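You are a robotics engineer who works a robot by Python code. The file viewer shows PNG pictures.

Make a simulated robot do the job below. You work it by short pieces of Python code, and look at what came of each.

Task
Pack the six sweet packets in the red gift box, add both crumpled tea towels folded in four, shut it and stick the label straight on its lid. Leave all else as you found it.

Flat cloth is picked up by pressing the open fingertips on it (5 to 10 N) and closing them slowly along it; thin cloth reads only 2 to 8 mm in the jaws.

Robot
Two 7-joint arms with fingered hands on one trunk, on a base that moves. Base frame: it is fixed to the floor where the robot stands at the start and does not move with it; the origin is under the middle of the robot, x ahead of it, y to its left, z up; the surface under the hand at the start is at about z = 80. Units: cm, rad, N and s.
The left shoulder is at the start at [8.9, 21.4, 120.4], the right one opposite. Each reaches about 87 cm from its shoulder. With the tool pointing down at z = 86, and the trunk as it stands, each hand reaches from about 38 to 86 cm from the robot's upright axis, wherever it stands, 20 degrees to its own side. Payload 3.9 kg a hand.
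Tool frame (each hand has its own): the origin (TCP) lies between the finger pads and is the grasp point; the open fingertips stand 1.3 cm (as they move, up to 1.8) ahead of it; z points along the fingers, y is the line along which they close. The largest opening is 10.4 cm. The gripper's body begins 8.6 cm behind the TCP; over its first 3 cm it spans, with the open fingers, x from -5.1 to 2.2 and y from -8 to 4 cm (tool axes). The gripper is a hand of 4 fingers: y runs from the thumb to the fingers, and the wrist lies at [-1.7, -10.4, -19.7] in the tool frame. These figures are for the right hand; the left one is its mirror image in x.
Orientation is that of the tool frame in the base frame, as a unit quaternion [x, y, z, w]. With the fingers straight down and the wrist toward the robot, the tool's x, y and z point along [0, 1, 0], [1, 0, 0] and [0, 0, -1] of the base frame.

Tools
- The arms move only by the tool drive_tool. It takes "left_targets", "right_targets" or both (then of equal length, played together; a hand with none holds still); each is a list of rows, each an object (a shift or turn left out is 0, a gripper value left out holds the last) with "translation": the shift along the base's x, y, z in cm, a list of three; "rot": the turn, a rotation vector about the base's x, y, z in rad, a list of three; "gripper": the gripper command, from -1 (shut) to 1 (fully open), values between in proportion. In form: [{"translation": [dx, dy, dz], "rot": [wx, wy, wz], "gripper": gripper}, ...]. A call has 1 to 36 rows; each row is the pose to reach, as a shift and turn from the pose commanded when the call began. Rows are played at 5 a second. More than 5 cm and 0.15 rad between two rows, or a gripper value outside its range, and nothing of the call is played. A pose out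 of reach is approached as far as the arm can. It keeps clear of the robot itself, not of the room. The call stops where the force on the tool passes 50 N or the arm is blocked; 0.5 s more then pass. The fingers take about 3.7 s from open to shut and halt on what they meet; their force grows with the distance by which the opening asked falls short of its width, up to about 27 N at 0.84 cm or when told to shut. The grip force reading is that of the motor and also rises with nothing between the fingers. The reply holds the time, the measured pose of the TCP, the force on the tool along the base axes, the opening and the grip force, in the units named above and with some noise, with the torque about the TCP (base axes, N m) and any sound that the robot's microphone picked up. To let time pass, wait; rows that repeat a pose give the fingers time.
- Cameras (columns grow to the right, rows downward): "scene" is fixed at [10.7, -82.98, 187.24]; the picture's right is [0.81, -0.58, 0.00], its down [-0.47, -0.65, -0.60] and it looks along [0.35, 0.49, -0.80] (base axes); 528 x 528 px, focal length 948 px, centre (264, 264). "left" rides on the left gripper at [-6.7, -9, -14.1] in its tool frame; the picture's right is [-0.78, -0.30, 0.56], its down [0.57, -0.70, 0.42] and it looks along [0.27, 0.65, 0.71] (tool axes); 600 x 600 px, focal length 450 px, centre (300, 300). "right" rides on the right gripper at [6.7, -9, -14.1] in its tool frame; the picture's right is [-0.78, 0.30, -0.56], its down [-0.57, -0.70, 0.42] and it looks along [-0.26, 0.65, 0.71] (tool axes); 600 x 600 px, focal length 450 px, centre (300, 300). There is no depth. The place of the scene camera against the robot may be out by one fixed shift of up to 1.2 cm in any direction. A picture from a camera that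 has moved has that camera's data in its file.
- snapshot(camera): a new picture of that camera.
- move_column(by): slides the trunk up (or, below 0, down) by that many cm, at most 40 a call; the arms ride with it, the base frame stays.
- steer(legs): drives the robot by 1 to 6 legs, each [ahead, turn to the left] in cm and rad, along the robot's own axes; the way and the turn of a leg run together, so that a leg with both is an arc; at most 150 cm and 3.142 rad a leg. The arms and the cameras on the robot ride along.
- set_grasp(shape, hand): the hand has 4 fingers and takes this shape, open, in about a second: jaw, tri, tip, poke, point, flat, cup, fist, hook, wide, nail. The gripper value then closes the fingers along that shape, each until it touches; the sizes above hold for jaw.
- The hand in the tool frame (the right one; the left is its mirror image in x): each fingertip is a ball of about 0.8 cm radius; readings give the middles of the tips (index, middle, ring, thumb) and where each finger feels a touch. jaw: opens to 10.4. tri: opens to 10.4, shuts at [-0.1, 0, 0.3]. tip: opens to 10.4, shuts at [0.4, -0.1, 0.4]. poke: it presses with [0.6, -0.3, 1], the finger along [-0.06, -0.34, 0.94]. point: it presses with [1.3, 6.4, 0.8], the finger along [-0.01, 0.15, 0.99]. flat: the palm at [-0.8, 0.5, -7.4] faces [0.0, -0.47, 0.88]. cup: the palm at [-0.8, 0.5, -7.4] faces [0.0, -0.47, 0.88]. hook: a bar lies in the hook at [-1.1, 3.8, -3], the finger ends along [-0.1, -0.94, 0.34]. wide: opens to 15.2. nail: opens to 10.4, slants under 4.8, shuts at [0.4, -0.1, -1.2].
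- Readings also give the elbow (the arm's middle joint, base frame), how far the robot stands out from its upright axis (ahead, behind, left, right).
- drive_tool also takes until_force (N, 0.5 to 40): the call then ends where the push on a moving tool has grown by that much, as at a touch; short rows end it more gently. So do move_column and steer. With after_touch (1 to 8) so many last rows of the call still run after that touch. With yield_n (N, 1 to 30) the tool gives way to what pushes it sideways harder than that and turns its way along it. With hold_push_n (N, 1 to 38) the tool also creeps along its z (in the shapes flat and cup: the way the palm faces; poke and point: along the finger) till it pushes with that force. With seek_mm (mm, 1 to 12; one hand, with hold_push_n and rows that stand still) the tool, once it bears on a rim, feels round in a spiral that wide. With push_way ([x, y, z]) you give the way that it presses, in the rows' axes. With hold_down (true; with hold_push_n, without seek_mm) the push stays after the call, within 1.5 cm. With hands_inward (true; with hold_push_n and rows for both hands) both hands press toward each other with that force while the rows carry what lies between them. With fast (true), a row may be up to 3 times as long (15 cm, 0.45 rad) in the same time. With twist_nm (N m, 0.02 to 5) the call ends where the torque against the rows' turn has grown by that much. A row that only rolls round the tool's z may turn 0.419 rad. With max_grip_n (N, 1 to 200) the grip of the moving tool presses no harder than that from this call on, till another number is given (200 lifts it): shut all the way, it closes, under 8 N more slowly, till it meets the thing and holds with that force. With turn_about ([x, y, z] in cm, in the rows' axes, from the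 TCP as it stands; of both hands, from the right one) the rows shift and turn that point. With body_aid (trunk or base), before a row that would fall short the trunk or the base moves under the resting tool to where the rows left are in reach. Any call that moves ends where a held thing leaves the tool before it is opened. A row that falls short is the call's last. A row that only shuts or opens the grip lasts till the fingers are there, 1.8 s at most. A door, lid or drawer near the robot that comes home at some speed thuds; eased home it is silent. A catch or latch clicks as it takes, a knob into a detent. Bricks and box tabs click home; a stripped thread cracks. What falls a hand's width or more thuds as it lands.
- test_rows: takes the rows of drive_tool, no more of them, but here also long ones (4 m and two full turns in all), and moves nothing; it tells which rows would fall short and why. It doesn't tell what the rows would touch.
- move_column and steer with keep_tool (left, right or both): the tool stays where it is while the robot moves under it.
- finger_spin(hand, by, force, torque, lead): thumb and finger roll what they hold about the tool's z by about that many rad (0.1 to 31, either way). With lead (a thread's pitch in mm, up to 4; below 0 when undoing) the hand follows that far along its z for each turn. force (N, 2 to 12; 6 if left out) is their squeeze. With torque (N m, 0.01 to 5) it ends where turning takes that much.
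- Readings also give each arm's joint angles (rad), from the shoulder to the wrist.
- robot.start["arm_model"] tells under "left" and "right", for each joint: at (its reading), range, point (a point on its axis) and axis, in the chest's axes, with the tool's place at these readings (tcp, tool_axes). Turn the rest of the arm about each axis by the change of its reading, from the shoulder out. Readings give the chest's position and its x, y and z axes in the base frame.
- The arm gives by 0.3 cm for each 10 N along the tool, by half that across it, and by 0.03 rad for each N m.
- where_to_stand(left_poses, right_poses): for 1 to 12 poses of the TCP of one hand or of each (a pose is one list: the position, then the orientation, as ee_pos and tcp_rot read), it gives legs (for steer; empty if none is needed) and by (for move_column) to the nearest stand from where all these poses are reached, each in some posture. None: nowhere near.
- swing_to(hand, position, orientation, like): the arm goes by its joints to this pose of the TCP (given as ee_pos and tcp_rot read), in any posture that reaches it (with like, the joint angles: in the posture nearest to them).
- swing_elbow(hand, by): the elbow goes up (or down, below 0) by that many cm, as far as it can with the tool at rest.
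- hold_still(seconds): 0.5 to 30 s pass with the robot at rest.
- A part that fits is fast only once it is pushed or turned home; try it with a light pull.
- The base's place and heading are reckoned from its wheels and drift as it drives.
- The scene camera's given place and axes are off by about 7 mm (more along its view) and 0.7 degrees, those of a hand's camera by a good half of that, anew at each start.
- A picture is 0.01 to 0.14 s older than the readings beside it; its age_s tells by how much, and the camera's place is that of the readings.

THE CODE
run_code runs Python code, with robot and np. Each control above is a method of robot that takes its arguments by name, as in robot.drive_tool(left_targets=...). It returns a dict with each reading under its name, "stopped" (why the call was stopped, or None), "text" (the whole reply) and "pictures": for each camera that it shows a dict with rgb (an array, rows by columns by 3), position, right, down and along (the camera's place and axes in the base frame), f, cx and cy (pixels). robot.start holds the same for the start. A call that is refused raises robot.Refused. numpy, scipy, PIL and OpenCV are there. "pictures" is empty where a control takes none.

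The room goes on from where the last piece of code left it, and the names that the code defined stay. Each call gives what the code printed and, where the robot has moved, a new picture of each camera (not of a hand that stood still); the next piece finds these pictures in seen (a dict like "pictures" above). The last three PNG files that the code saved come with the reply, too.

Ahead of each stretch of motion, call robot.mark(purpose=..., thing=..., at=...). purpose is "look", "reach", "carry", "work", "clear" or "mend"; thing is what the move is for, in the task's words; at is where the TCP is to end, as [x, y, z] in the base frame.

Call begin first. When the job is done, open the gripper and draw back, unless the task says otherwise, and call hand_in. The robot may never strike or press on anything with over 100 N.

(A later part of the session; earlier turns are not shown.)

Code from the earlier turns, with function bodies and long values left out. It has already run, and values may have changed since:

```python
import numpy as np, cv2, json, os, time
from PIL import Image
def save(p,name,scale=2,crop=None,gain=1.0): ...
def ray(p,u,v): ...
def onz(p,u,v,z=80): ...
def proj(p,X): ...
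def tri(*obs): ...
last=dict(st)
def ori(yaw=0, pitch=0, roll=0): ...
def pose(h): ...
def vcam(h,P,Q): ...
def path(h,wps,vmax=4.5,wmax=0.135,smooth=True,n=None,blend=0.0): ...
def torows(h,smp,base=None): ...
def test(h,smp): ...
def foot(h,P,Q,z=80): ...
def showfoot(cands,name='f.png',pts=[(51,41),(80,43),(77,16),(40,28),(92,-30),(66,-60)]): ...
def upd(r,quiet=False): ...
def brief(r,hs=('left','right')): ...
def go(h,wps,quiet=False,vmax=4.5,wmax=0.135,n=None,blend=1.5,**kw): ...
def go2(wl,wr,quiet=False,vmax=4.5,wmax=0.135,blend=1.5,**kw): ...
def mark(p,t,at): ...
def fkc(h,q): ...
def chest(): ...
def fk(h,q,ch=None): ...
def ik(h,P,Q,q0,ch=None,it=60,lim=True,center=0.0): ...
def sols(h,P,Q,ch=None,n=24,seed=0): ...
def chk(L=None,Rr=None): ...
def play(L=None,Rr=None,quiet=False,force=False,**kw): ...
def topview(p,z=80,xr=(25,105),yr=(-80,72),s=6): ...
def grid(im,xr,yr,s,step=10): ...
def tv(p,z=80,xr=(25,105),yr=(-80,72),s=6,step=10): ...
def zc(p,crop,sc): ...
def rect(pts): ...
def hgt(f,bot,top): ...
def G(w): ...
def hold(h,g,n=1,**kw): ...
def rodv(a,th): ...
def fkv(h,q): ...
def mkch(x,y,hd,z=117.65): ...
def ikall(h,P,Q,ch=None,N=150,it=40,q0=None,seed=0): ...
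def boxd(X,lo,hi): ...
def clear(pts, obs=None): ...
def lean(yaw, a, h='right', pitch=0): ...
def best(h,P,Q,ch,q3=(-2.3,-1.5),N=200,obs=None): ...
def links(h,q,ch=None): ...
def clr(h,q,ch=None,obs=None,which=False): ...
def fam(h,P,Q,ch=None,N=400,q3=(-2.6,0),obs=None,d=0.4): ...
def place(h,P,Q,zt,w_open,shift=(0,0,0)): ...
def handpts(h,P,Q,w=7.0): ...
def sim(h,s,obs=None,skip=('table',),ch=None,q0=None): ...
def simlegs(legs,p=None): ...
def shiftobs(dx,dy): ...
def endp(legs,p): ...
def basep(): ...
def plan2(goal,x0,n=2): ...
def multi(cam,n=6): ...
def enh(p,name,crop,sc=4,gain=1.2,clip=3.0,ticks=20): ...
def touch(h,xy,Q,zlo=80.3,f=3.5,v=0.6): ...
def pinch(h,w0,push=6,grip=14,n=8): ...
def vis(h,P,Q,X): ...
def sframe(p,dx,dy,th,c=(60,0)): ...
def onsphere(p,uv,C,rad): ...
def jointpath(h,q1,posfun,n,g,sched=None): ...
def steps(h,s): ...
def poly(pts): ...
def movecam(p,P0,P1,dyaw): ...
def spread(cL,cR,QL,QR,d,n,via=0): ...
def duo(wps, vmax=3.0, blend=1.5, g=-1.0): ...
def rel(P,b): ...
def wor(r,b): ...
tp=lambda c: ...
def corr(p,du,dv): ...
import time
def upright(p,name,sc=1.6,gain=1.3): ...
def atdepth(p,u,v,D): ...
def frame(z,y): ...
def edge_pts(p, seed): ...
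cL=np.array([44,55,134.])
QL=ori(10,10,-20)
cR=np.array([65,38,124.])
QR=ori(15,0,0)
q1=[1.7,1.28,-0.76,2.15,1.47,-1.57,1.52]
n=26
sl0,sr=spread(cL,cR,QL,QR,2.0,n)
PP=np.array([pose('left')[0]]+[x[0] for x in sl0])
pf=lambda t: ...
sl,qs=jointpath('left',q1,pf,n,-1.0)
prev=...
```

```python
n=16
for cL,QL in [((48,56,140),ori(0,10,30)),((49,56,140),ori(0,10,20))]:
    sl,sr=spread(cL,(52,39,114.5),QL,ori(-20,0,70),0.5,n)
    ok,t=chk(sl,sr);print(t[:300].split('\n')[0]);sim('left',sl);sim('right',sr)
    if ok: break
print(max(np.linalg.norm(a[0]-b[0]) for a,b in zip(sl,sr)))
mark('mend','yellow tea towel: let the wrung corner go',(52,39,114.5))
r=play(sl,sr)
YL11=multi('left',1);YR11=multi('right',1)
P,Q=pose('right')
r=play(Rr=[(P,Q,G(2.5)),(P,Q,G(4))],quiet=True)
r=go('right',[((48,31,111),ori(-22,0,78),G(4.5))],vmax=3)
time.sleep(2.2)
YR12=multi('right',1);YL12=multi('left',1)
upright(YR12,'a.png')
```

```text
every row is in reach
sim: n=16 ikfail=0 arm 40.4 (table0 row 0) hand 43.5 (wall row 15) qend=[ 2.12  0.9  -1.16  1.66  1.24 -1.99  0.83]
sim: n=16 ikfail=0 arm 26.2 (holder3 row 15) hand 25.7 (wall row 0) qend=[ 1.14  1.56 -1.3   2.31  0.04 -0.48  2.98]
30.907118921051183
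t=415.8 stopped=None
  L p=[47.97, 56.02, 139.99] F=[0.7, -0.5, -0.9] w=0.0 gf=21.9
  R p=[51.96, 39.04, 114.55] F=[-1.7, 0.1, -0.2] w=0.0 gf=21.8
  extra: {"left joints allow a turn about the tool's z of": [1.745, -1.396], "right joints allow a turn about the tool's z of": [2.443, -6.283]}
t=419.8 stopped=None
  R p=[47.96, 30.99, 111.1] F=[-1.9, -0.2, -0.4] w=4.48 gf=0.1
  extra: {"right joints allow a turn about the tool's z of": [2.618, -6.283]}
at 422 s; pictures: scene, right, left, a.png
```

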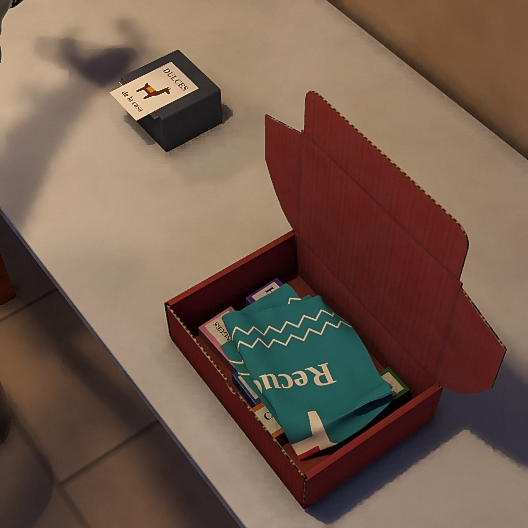

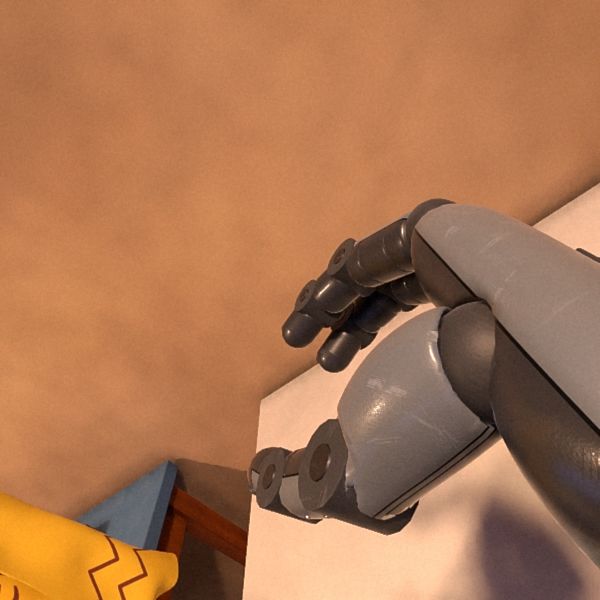

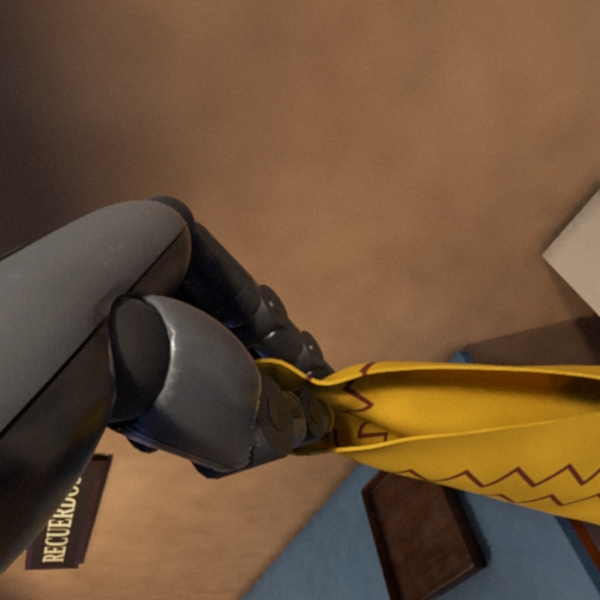

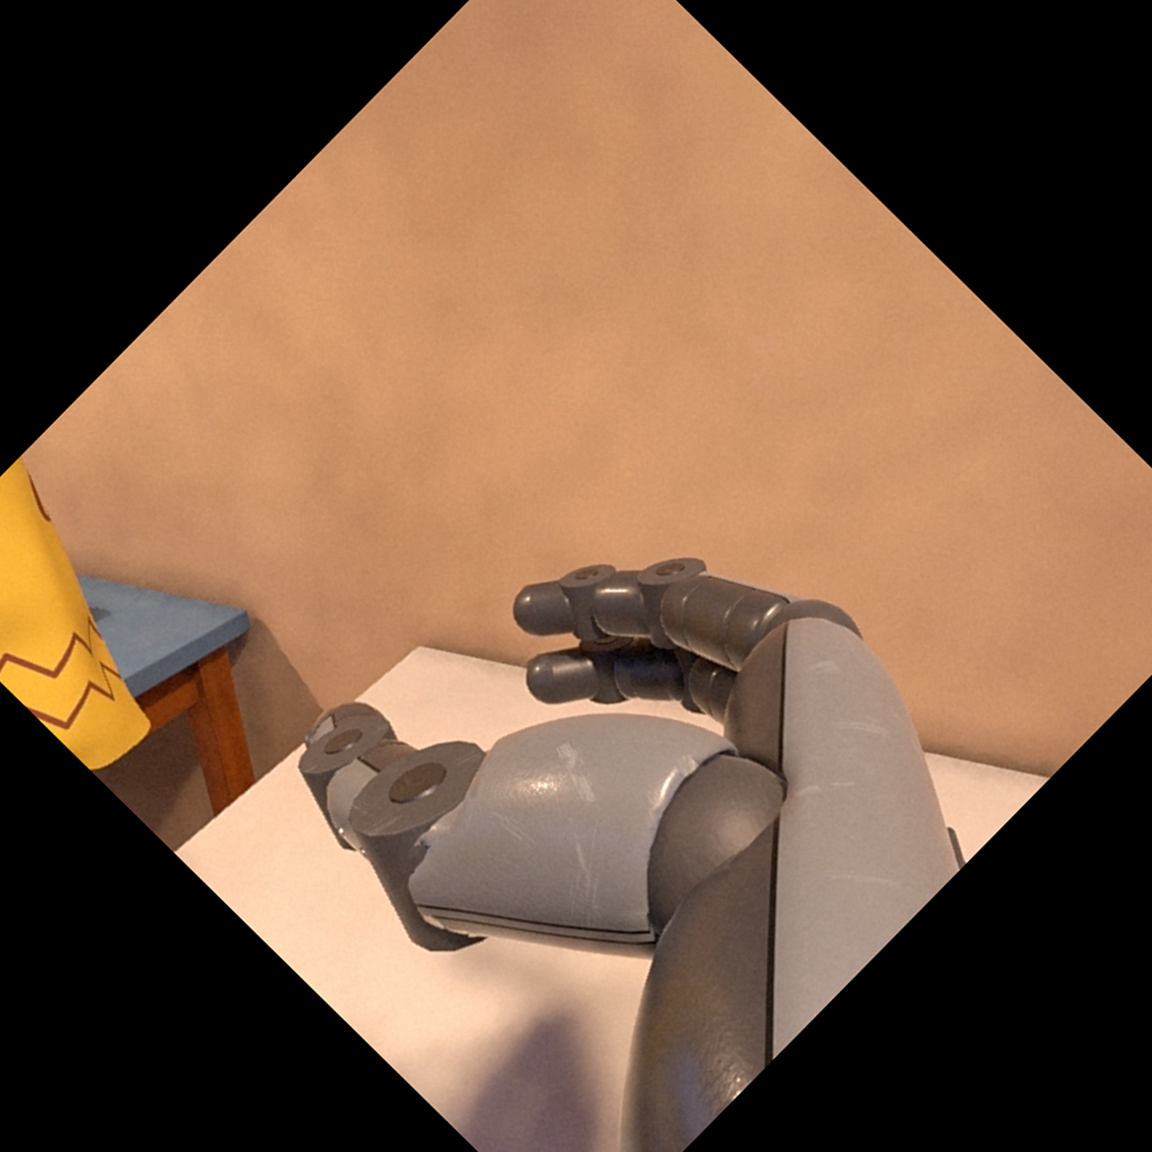

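```python
print(last['right_joint angles'])
QRh=ori(5,0,84);PRh=(46,35,106)
ok,uv=vis('right',PRh,QRh,[(48,56,94),(48,56,106),(48,56,118),(48,46,106),(48,66,106),(58,56,106),(38,56,106)]);print(ok,uv.round(0).tolist())
mark('reach','yellow tea towel: the other corner of the long edge',(47,50,107))
r=go('right',[(PRh,QRh,G(4.5))],vmax=3)
time.sleep(1.0)
YR12=multi('right',2);YL12=multi('left',2)
upright(YR12,'a.png');print(last['right_joint angles'])
```

```text
[-0.058, 1.443, -0.274, 2.325, -0.246, -0.272, 2.978]
[False  True False  True  True  True  True] [[260.0, 482.0], [143.0, 407.0], [-4.0, 312.0], [202.0, 386.0], [106.0, 420.0], [205.0, 310.0], [56.0, 544.0]]
t=424.4 stopped=None
  R p=[46.07, 35.01, 105.98] F=[-1.8, 0.3, -0.2] w=4.51 gf=0.1
  extra: {"right joints allow a turn about the tool's z of": [0.349, -6.283]}
[0.164, 1.297, -0.569, 2.068, -0.035, 0.305, 2.635]
at 426 s; pictures: scene, right, a.png
```

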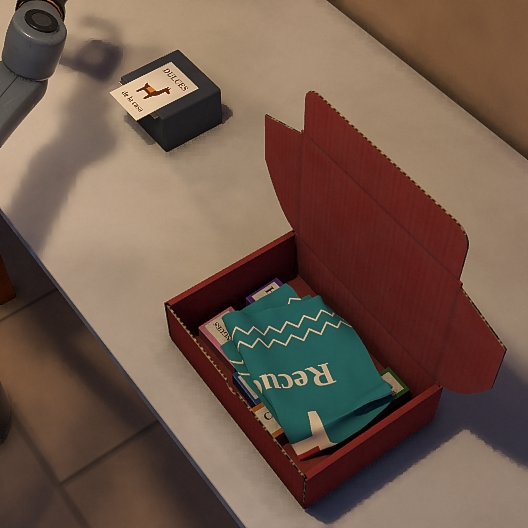

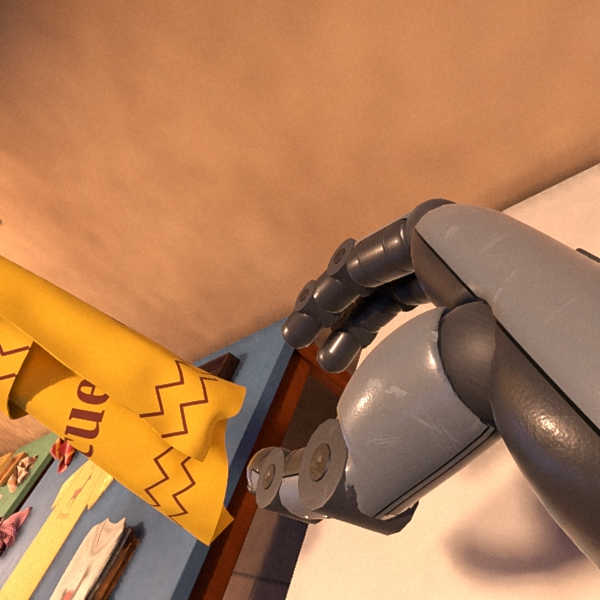

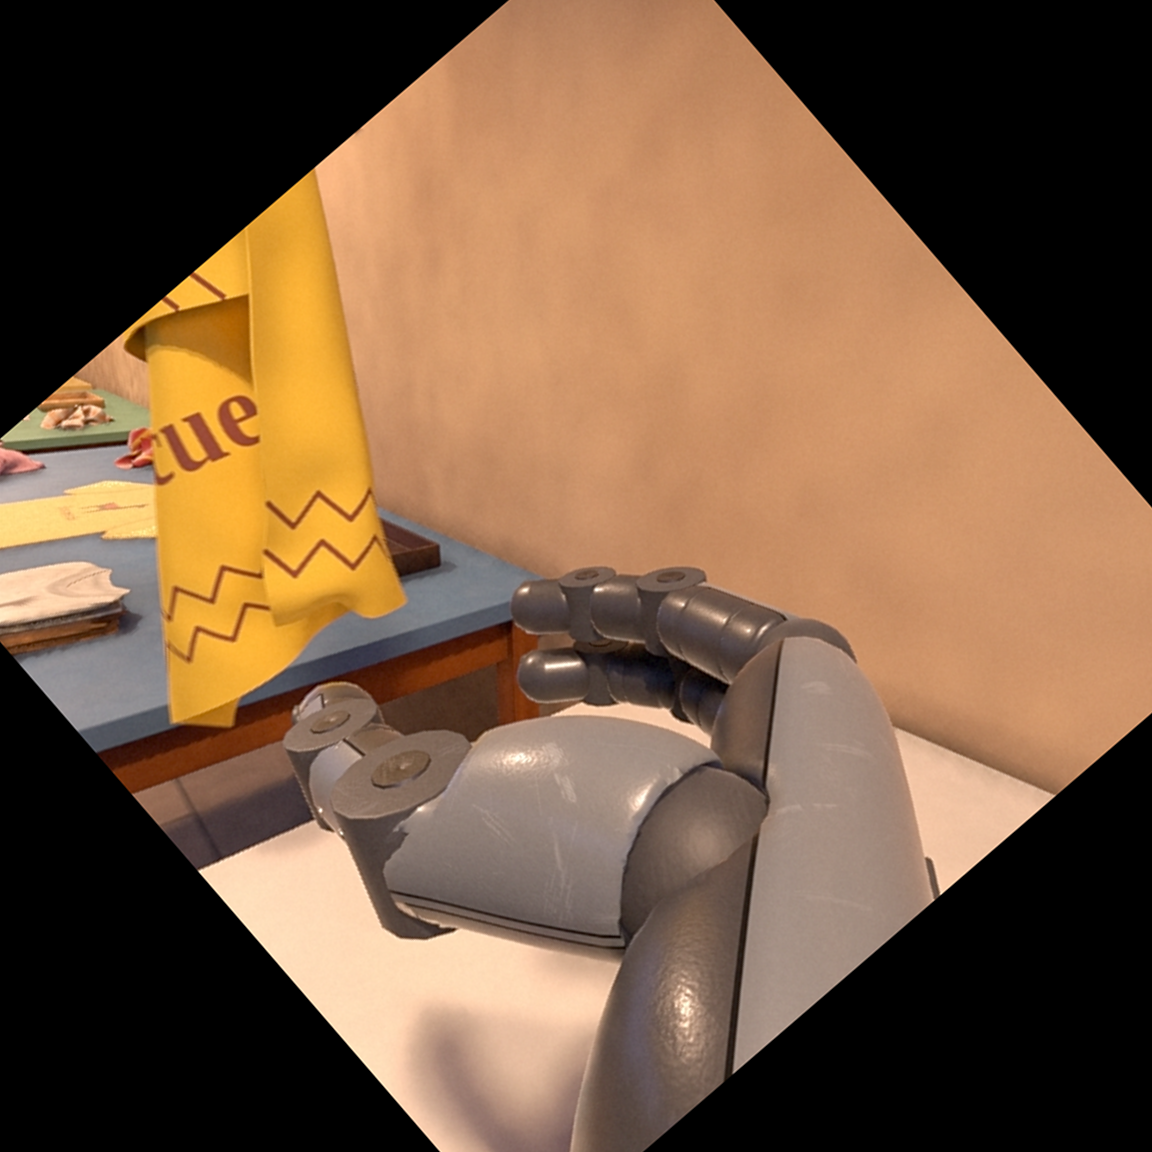

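```python
YR12=multi('right',3)
QRh=ori(-12,0,84);PRh=(41,40,106)
ok,uv=vis('right',PRh,QRh,[(48,56,96),(48,56,106),(48,52,106),(48,56,114)]);print(ok,uv.round(0).tolist())
r=go('right',[(PRh,QRh,G(4.0))],vmax=3)
YR13=multi('right',3)
a=enh(YR12,None,(0,280,280,570),sc=3.3,gain=1.2,clip=2);b=enh(YR13,None,(0,280,280,570),sc=3.3,gain=1.2,clip=2)
Image.fromarray(a).save('a.png');Image.fromarray(b).save('b.png');print(last['right_joint angles'])
```

```text
[ True  True  True  True] [[266.0, 469.0], [162.0, 400.0], [193.0, 377.0], [60.0, 334.0]]
t=428.3 stopped=None
  R p=[40.95, 40.01, 105.95] F=[-2.0, 0.4, -0.8] w=3.87 gf=0.2
  extra: {"right joints allow a turn about the tool's z of": [0.349, -6.283]}
[-0.115, 1.012, -0.504, 2.424, -0.248, -0.279, 2.517]
at 428 s; pictures: scene, right, a.png, b.png
```

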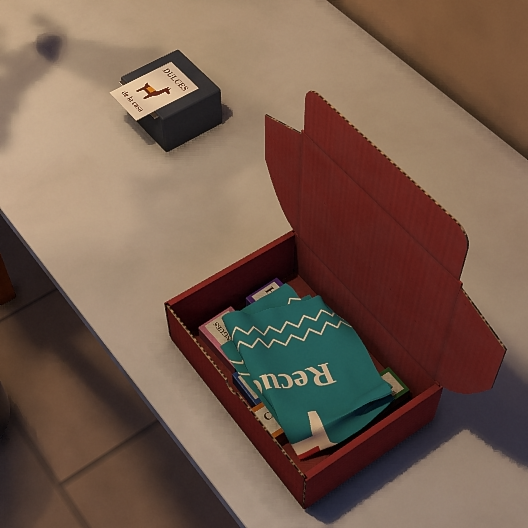

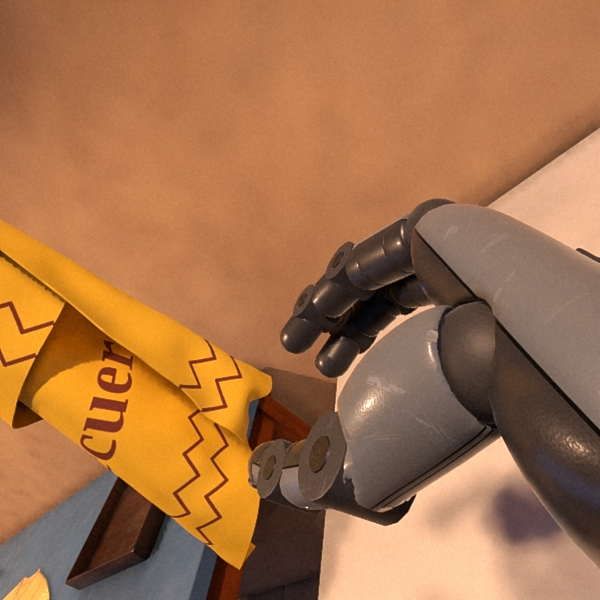

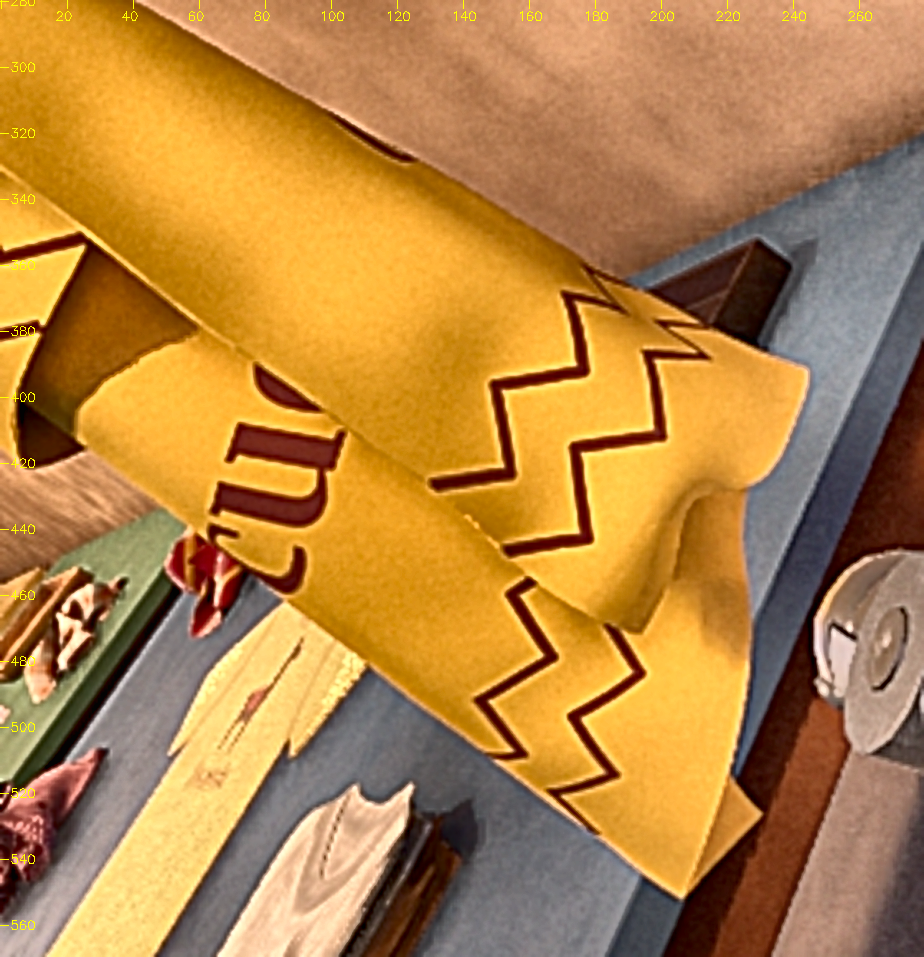

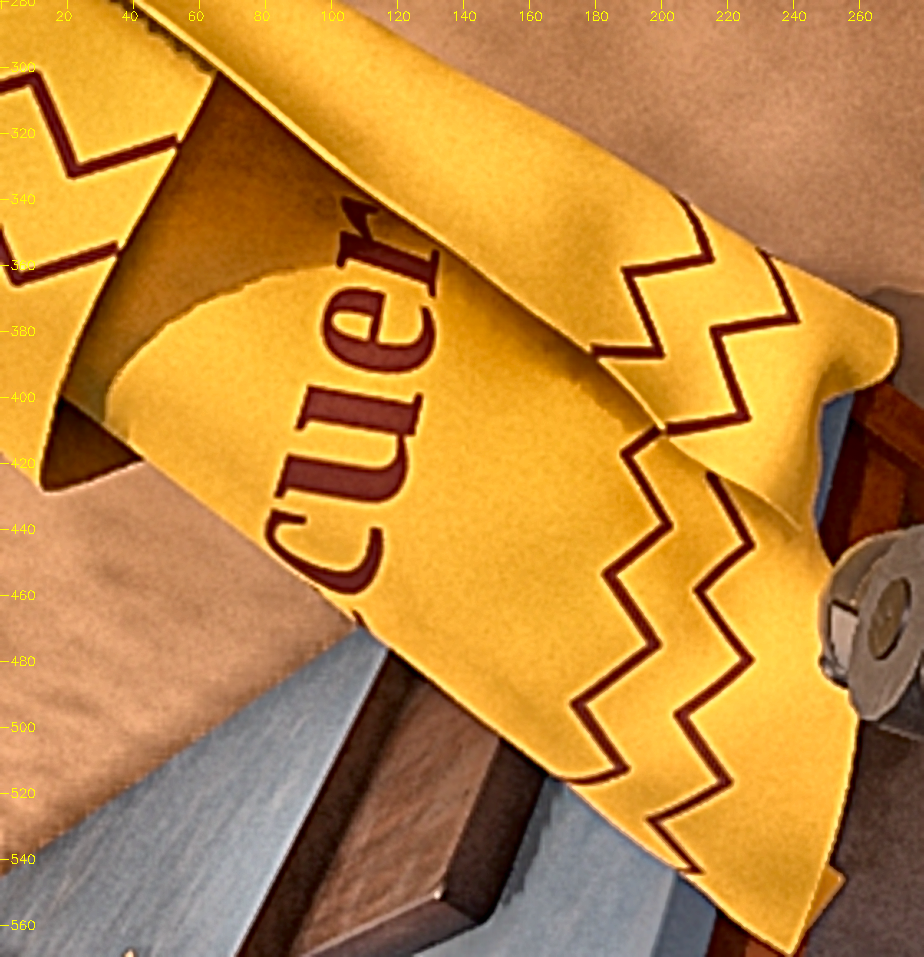

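```python
A_=corr(YR12,2,5.5);B_=corr(YR13,2,5.5)
pts={'K2':[(194,471),(244,441)],'zo_end':[(153,446),(201,410)],'zo1':[(178,443),(226,406)],'zo2':[(173,415),(215,380)],'zo3':[(200,412),(241,377)],'zi_end':[(130,427),(179,386)],'zi1':[(155,423),(200,387)],'zi2':[(149,396),(189,362)],'zi3':[(177,393),(215,358)],
'w_o1':[(194,484),(227,480)],'w_o2':[(172,497),(205,496)],'w_o3':[(186,514),(221,517)],'w_i1':[(167,479),(199,475)],'w_i0':[(154,460),(183,454)],'w_i2':[(144,492),(173,493)],'K1':[(230,526),(255,546)],'K3z':[(25,352),(53,322)]}
X={}
for k,(a,b) in pts.items():
    x,e=tri((A_,*a),(B_,*b));X[k]=x;print(k,x.round(1),e)
```

```text
K2 [ 44.9  49.9 102.5] [0.15, 0.15]
zo_end [ 44.9  49.7 105.8] [0.08, 0.08]
zo1 [ 45.7  49.1 104.7] [0.08, 0.08]
zo2 [ 47.1  49.4 105.8] [0.06, 0.06]
zo3 [ 48.   48.8 104.5] [0.07, 0.07]
zi_end [ 45.   49.2 107.8] [0.07, 0.07]
zi1 [ 46.1  49.5 106.5] [0.08, 0.08]
zi2 [ 47.3  49.7 107.7] [0.08, 0.08]
zi3 [ 48.3  49.2 106.5] [0.03, 0.03]
w_o1 [45.4 55.1 99.9] [0.14, 0.14]
w_o2 [ 44.   55.8 100.8] [0.12, 0.12]
w_o3 [43.5 56.2 98.9] [0.15, 0.15]
w_i1 [ 44.8  55.3 101.9] [0.13, 0.13]
w_i0 [ 45.4  55.3 103.6] [0.11, 0.11]
w_i2 [ 43.5  56.6 102.6] [0.09, 0.09]
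K1 [45.1 60.4 92.8] [0.15, 0.15]
K3z [ 46.3  52.4 115. ] [0.08, 0.08]
at 428 s; pictures: none, as the robot has not moved
```

```python
tgt=np.array([47.1,49.2,104.9])
for yw in (-62,-55,-48):
    QG=ori(yw,0,85);zt=QG.apply([0,0,1]);T2=tgt-zt*0.35
    s=path('right',[(T2-zt*6.5,QG,G(3.8)),(T2,QG,G(3.4))],vmax=2.0,wmax=0.11,blend=1.0)
    t=test('right',s);print(yw,t[:250])
    if t.startswith('every'): break
sim('right',s)
mark('reach','yellow tea towel: the other corner of the long edge',T2)
r=play(Rr=s)
YR14=multi('right',3);print(last['right_joint angles'])
enh(YR14,'a.png',(120,240,420,540),sc=3.5,gain=1.4,clip=2)
```

```text
-62 every row is in reach
right fingertips at the last pose, as now bent (base frame): [[48.5, 46.9, 105.8], [48.3, 46.8, 103.8], [41.5, 47.0, 102.4], [45.7, 51.7, 105.0]]
sim: n=13 ikfail=0 arm 11.2 (table1 row 12) hand 18.1 (holder row 0) qend=[ 0.05 -0.02 -0.87  1.92 -1.28 -1.16  2.62]
t=431.4 stopped=None
  R p=[46.78, 49.07, 104.96] F=[-1.7, -0.2, -1.0] w=3.55 gf=0.1
  extra: {"right joints allow a turn about the tool's z of": [0.175, -5.76]}
[0.058, -0.012, -0.878, 1.918, -1.274, -1.168, 2.635]
at 432 s; pictures: scene, right, a.png
```

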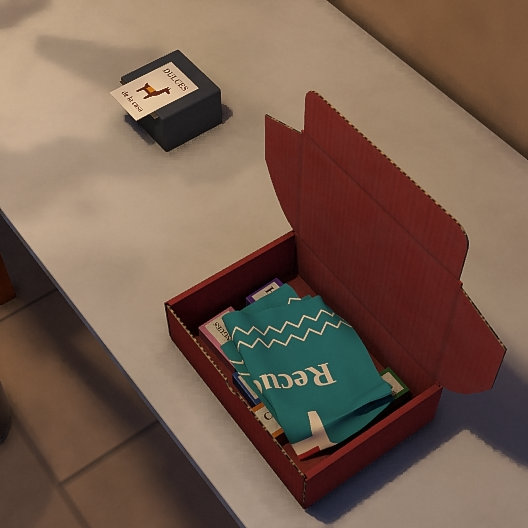

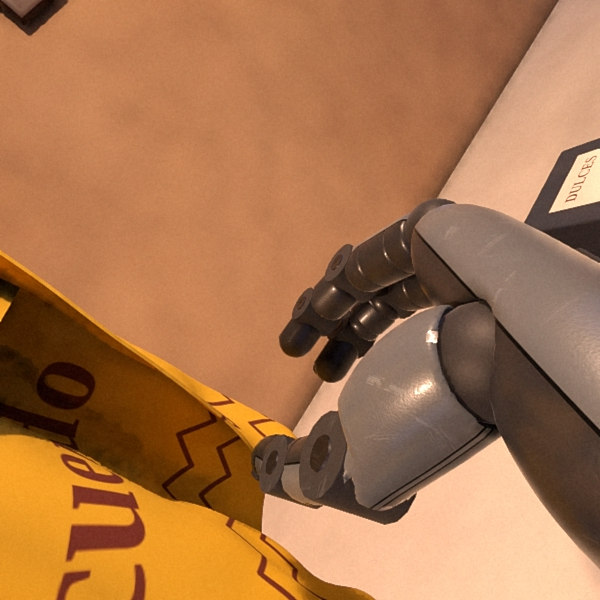

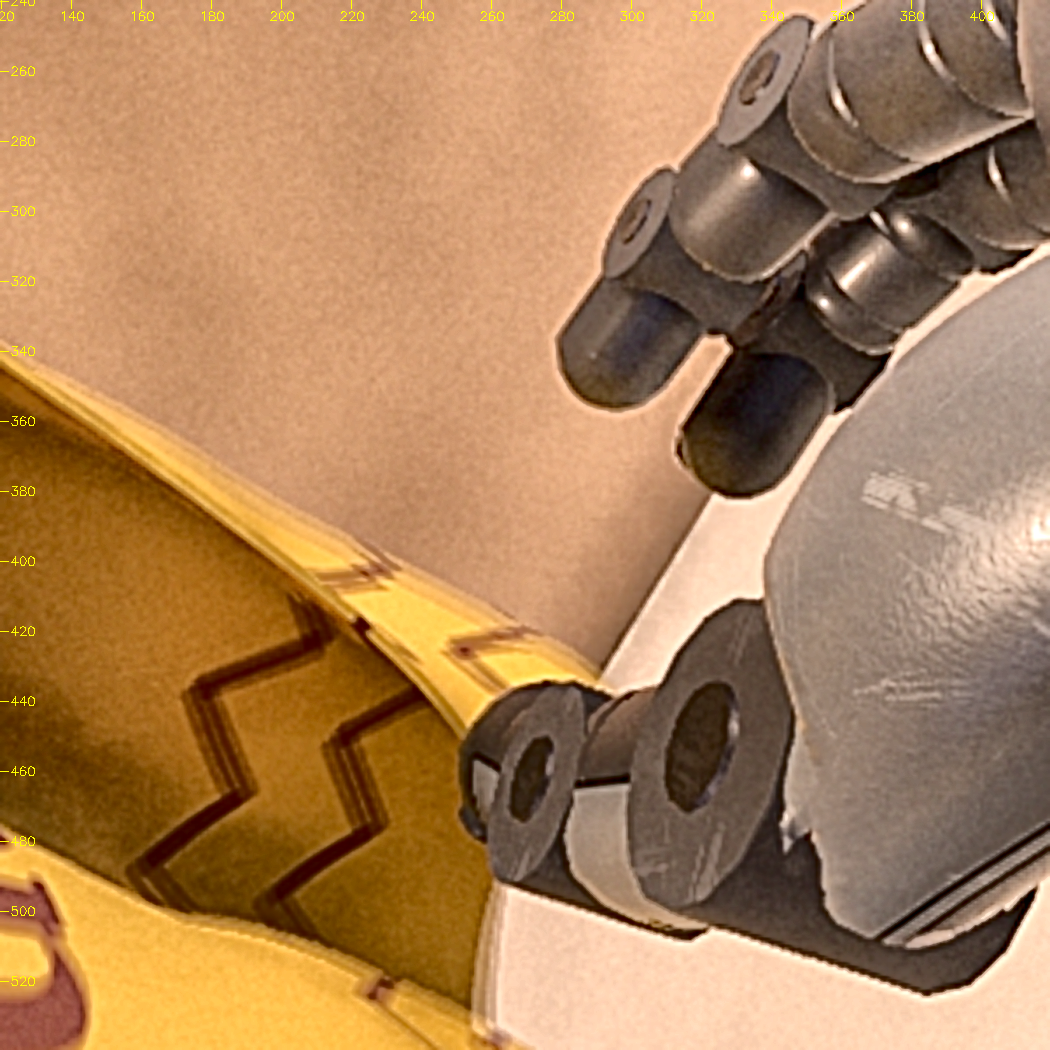

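```python
time.sleep(1.5)
YR14=multi('right',3);C_=corr(YR14,2,5.5)
im=enh(YR14,None,(100,300,400,600),sc=3.5,gain=1.4,clip=2)
for k in X:
    u,v=proj(C_,X[k])[:2];c=(int((u-100+0.5)*3.5),int((v-300+0.5)*3.5));cv2.circle(im,c,5,(0,255,0),2);cv2.putText(im,k,c,0,0.5,(0,0,255),1)
Image.fromarray(im).save('a.png')
YL13=multi('left',2);save(YL13,'b.png',1.5,gain=1.3)
```

```text
at 432 s; pictures: a.png, b.png
```

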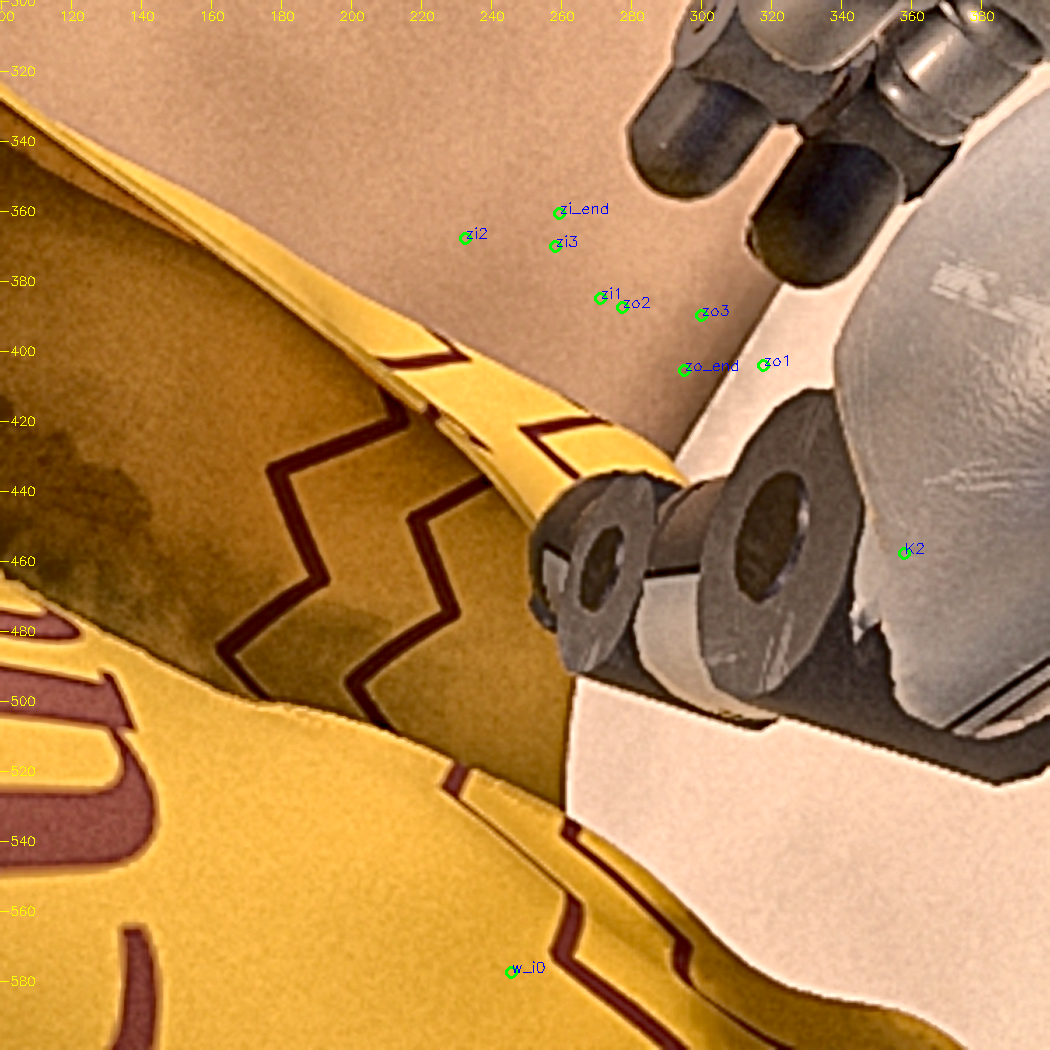

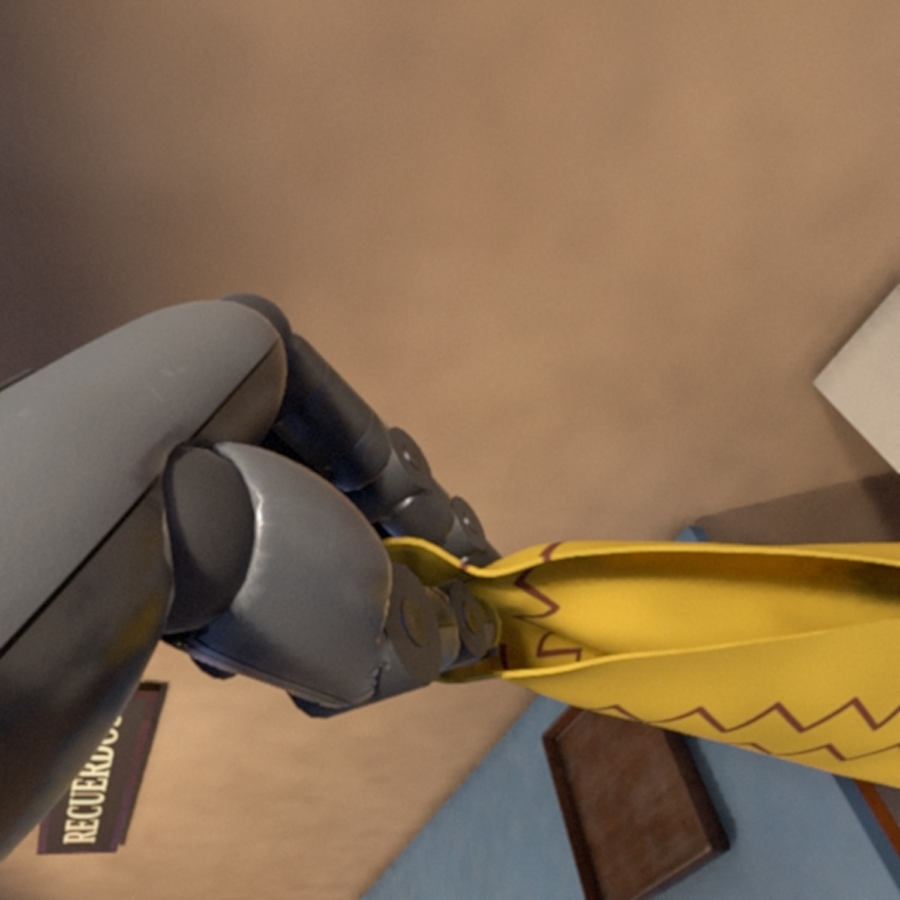

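```python
P,Q=pose('right')
for k,c in [('zi_end',(223,417)),('zi2',(209,403)),('zi3',(234,402)),('zo2',(250,423)),('zo3',(273,420)),('zi1',(239,427))]:
    x,e=tri((B_,*pts[k][1]),(C_,*c));y,f=tri((A_,*pts[k][0]),(C_,*c));print(k,X[k].round(1),x.round(1),e,y.round(1),f,'tool',Q.inv().apply(x-P).round(1))
print(P+Q.apply(np.array(last['right_fingertips'])),last['right_touch'])
```

```text
zi_end [ 45.   49.2 107.8] [ 46.8  51.4 107.1] [0.04, 0.04] [ 45.6  51.3 107.5] [0.07, 0.07] tool [ 2.2 -2.1  0.9]
zi2 [ 47.3  49.7 107.7] [ 48.8  51.4 107.2] [0.05, 0.05] [ 47.9  51.3 107.5] [0.03, 0.03] tool [ 2.4 -1.1  2.6]
zi3 [ 48.3  49.2 106.5] [ 49.9  50.8 105.9] [0.09, 0.09] [ 48.9  50.8 106.2] [0.13, 0.13] tool [ 1.2 -0.1  3.4]
zo2 [ 47.1  49.4 105.8] [ 48.6  51.1 105.2] [0.12, 0.12] [ 47.6  51.1 105.6] [0.15, 0.15] tool [ 0.4 -0.9  2.5]
zo3 [ 48.   48.8 104.5] [ 49.6  50.5 103.8] [0.2, 0.2] [ 48.7  50.4 104.3] [0.22, 0.22] tool [-0.9  0.1  3.2]
zi1 [ 46.1  49.5 106.5] [ 47.7  51.4 105.8] [0.14, 0.14] [ 46.7  51.4 106.3] [0.14, 0.14] tool [ 1.  -1.7  1.8]
[[ 48.34  47.08 105.79]
 [ 48.29  46.99 103.87]
 [ 41.43  47.03 102.44]
 [ 45.82  51.5  104.94]] [[0.79, 0.61, 0.55], None, None, None]
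at 432 s; pictures: none, as the robot has not moved
```

```python
mark('mend','yellow tea towel: line up on the corner',(43,50,104.5))
r=go('right',[(P+[-3.5,-0.5,0],Q,G(4)),(P+[-4.5,1.2,-0.3],Q,G(4.2))],vmax=1.6,blend=0.6)
time.sleep(2.0)
YR15=multi('right',3);D_=corr(YR15,2,5.5)
enh(YR15,'a.png',(100,260,400,560),sc=3.5,gain=1.4,clip=2)
```

```text
t=433.3 stopped=None
  R p=[42.33, 50.3, 104.69] F=[-1.6, 0.2, -0.8] w=4.22 gf=0.1
  extra: {"right joints allow a turn about the tool's z of": [0.175, -6.283]}
at 435 s; pictures: scene, right, a.png
```

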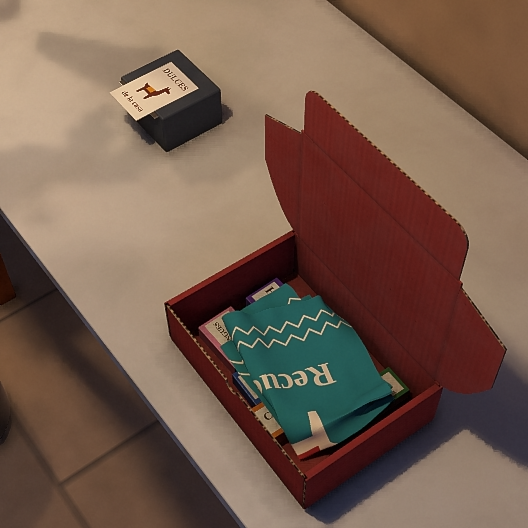

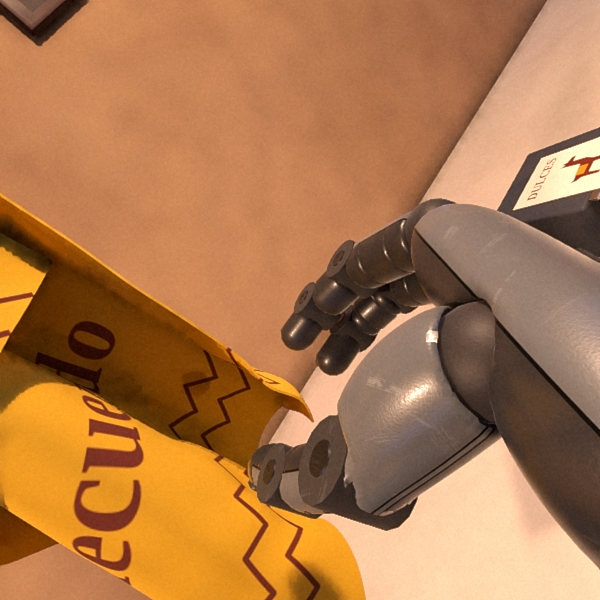

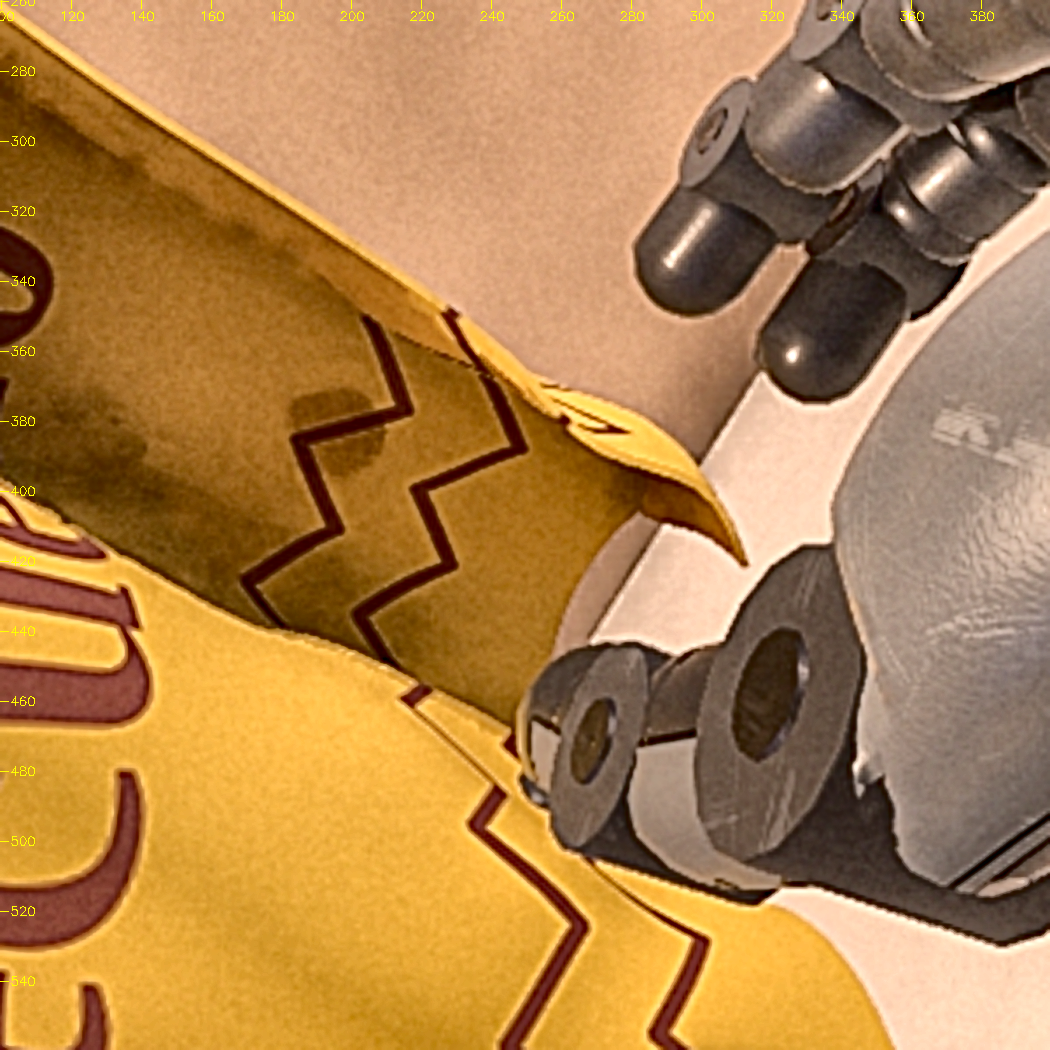

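```python
P,Q=pose('right')
X2={}
for k,c in [('K2',(313,421)),('zo_end',(260,380)),('zi_end',(228,349)),('zo1',(278,383))]:
    x,e=tri((B_,*pts[k][1]),(D_,*c));y,f=tri((A_,*pts[k][0]),(D_,*c));X2[k]=x;print(k,X[k].round(1),x.round(1),e,y.round(1),f,'tool',Q.inv().apply(x-P).round(1))
print(P+Q.apply(np.array(last['right_fingertips'])))
```

```text
K2 [ 44.9  49.9 102.5] [ 45.5  50.7 101.9] [0.01, 0.01] [ 45.1  50.7 102.2] [0.12, 0.12] tool [-2.6  1.2  3.2]
zo_end [ 44.9  49.7 105.8] [ 45.6  50.6 105.3] [0.07, 0.07] [ 45.1  50.6 105.5] [0.11, 0.11] tool [0.9 1.3 2.9]
zi_end [ 45.   49.2 107.8] [ 45.9  50.3 107.3] [0.07, 0.07] [ 45.3  50.3 107.5] [0.11, 0.11] tool [2.9 1.7 2.9]
zo1 [ 45.7  49.1 104.7] [ 46.5  50.1 104.1] [0.05, 0.05] [ 46.   50.2 104.3] [0.08, 0.08] tool [-0.3  2.1  3.6]
[[ 44.19  47.94 105.55]
 [ 43.95  47.91 103.6 ]
 [ 36.98  48.27 102.16]
 [ 41.19  52.94 104.68]]
at 435 s; pictures: none, as the robot has not moved
```

```python
tgt=np.array([47.75,50.15,104.35]);T2=tgt-zt*0.35
mark('reach','yellow tea towel: the other corner of the long edge',T2)
r=go('right',[(T2,Q,G(3.4))],vmax=1.5)
YR16=multi('right',3);E_=corr(YR16,2,5.5)
enh(YR16,'a.png',(130,260,430,560),sc=3.5,gain=1.4,clip=2)
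```

```text
t=436.4 stopped=None
  R p=[47.47, 49.96, 104.34] F=[-1.6, 0.0, -1.0] w=3.23 gf=0.0
  extra: {"right joints allow a turn about the tool's z of": [0.175, -5.934]}
at 436 s; pictures: scene, right, a.png
```

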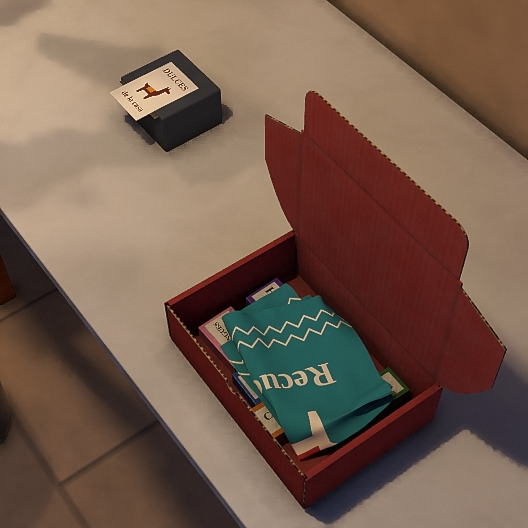

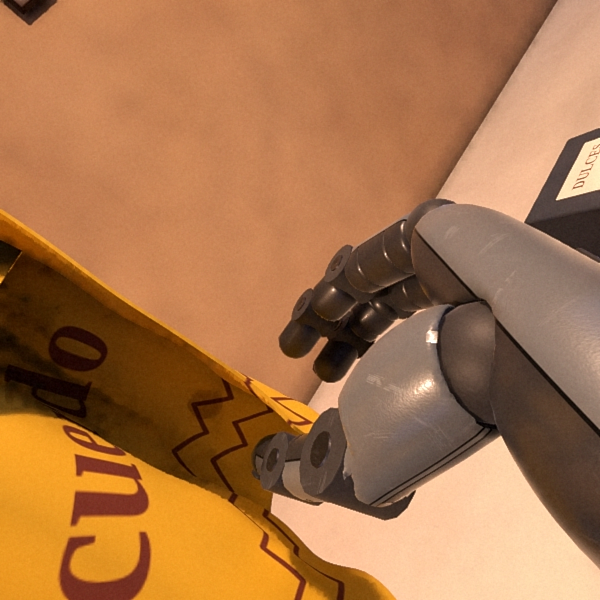

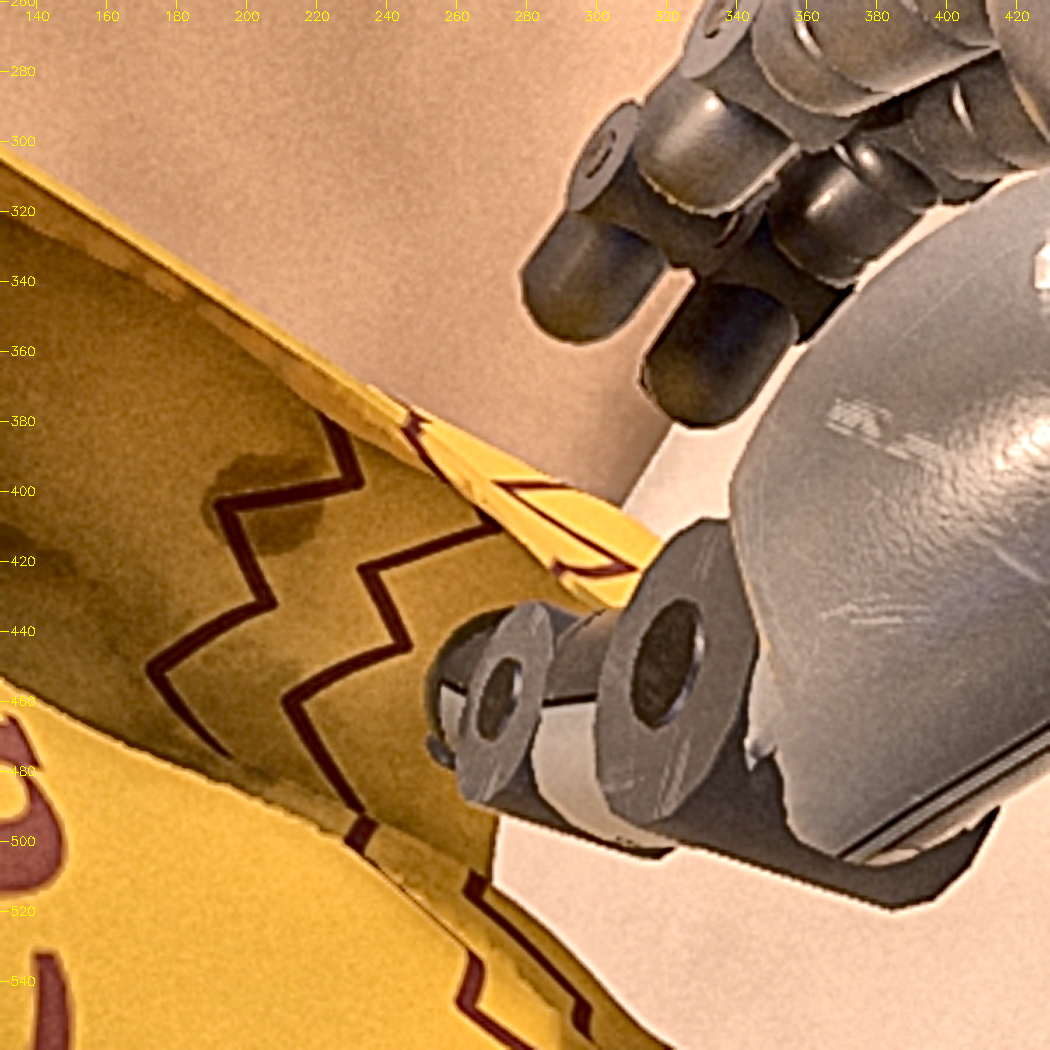

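```python
P,Q=pose('right')
for k,d,c in [('zo_end',(260,380),(288,422)),('zi_end',(228,349),(247,380)),('zo1',(278,383),(313,422)),('in1',(217,377),(233,398)),('in2',(249,388),(273,410))]:
    x,e=tri((D_,*d),(E_,*c));print(k,x.round(1),e,'tool',Q.inv().apply(x-P).round(1),end=' ')
    if k in pts: y,f=tri((B_,*pts[k][1]),(E_,*c));print(y.round(1),f,Q.inv().apply(y-P).round(1))
    else: print()
x,e=tri((B_,*pts['zo2'][1]),(E_,272,398));print(x.round(1),e,Q.inv().apply(x-P).round(1))
```

```text
zo_end [ 42.9  51.  106.3] [0.25, 0.25] tool [ 1.7 -3.1 -3.7] [ 46.   51.2 105.1] [0.11, 0.11] [ 0.6 -1.8 -0.8]
zi_end [ 42.3  50.8 108.3] [0.21, 0.21] tool [ 3.6 -3.2 -4.5] [ 46.2  50.8 107.1] [0.11, 0.11] [ 2.7 -1.3 -0.9]
zo1 [ 43.8  50.6 105.2] [0.21, 0.21] tool [ 0.6 -2.3 -3. ] [ 46.8  50.6 103.8] [0.15, 0.15] [-0.6 -0.9 -0.2]
in1 [ 50.   51.5 105.7] [0.04, 0.04] tool [ 1.6 -0.2  2.9] 
in2 [ 50.2  51.  103.8] [0.01, 0.01] tool [-0.3  0.4  2.9] 
[ 48.2  50.7 105.1] [0.11, 0.11] [ 0.9 -0.3  0.9]
at 436 s; pictures: none, as the robot has not moved
```

```python
Pn=P+np.array([1.3,0.7,-0.2])
r=play(Rr=[(P+[0.7,0.5,-0.1],Q,G(3.3)),(Pn,Q,G(3.0)),(Pn,Q,G(2.4)),(Pn,Q,-1),(Pn,Q,-1)],max_grip_n=22)
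print(last['right_fingertips'])
YR17=multi('right',3)
enh(YR17,'a.png',(130,260,430,560),sc=3.5,gain=1.4,clip=2)
print(np.linalg.norm(pose('left')[0]-pose('right')[0]))
```

```text
t=440.0 stopped=None
  R p=[48.72, 50.66, 104.15] F=[-1.8, -0.1, -0.6] w=0.0 gf=22.0
  extra: {'left_mean force': [0.64, -0.4, -0.68], 'right_mean force': [-1.81, -0.15, -0.75], "right joints allow a turn about the tool's z of": [0.175, -5.76]}
[[0.71, 0.26, 0.37], [-1.16, 0.26, 0.46], [-2.97, -0.71, -6.1], [-0.11, -0.77, 0.38]]
36.197875628274105
at 441 s; pictures: scene, right, a.png
```

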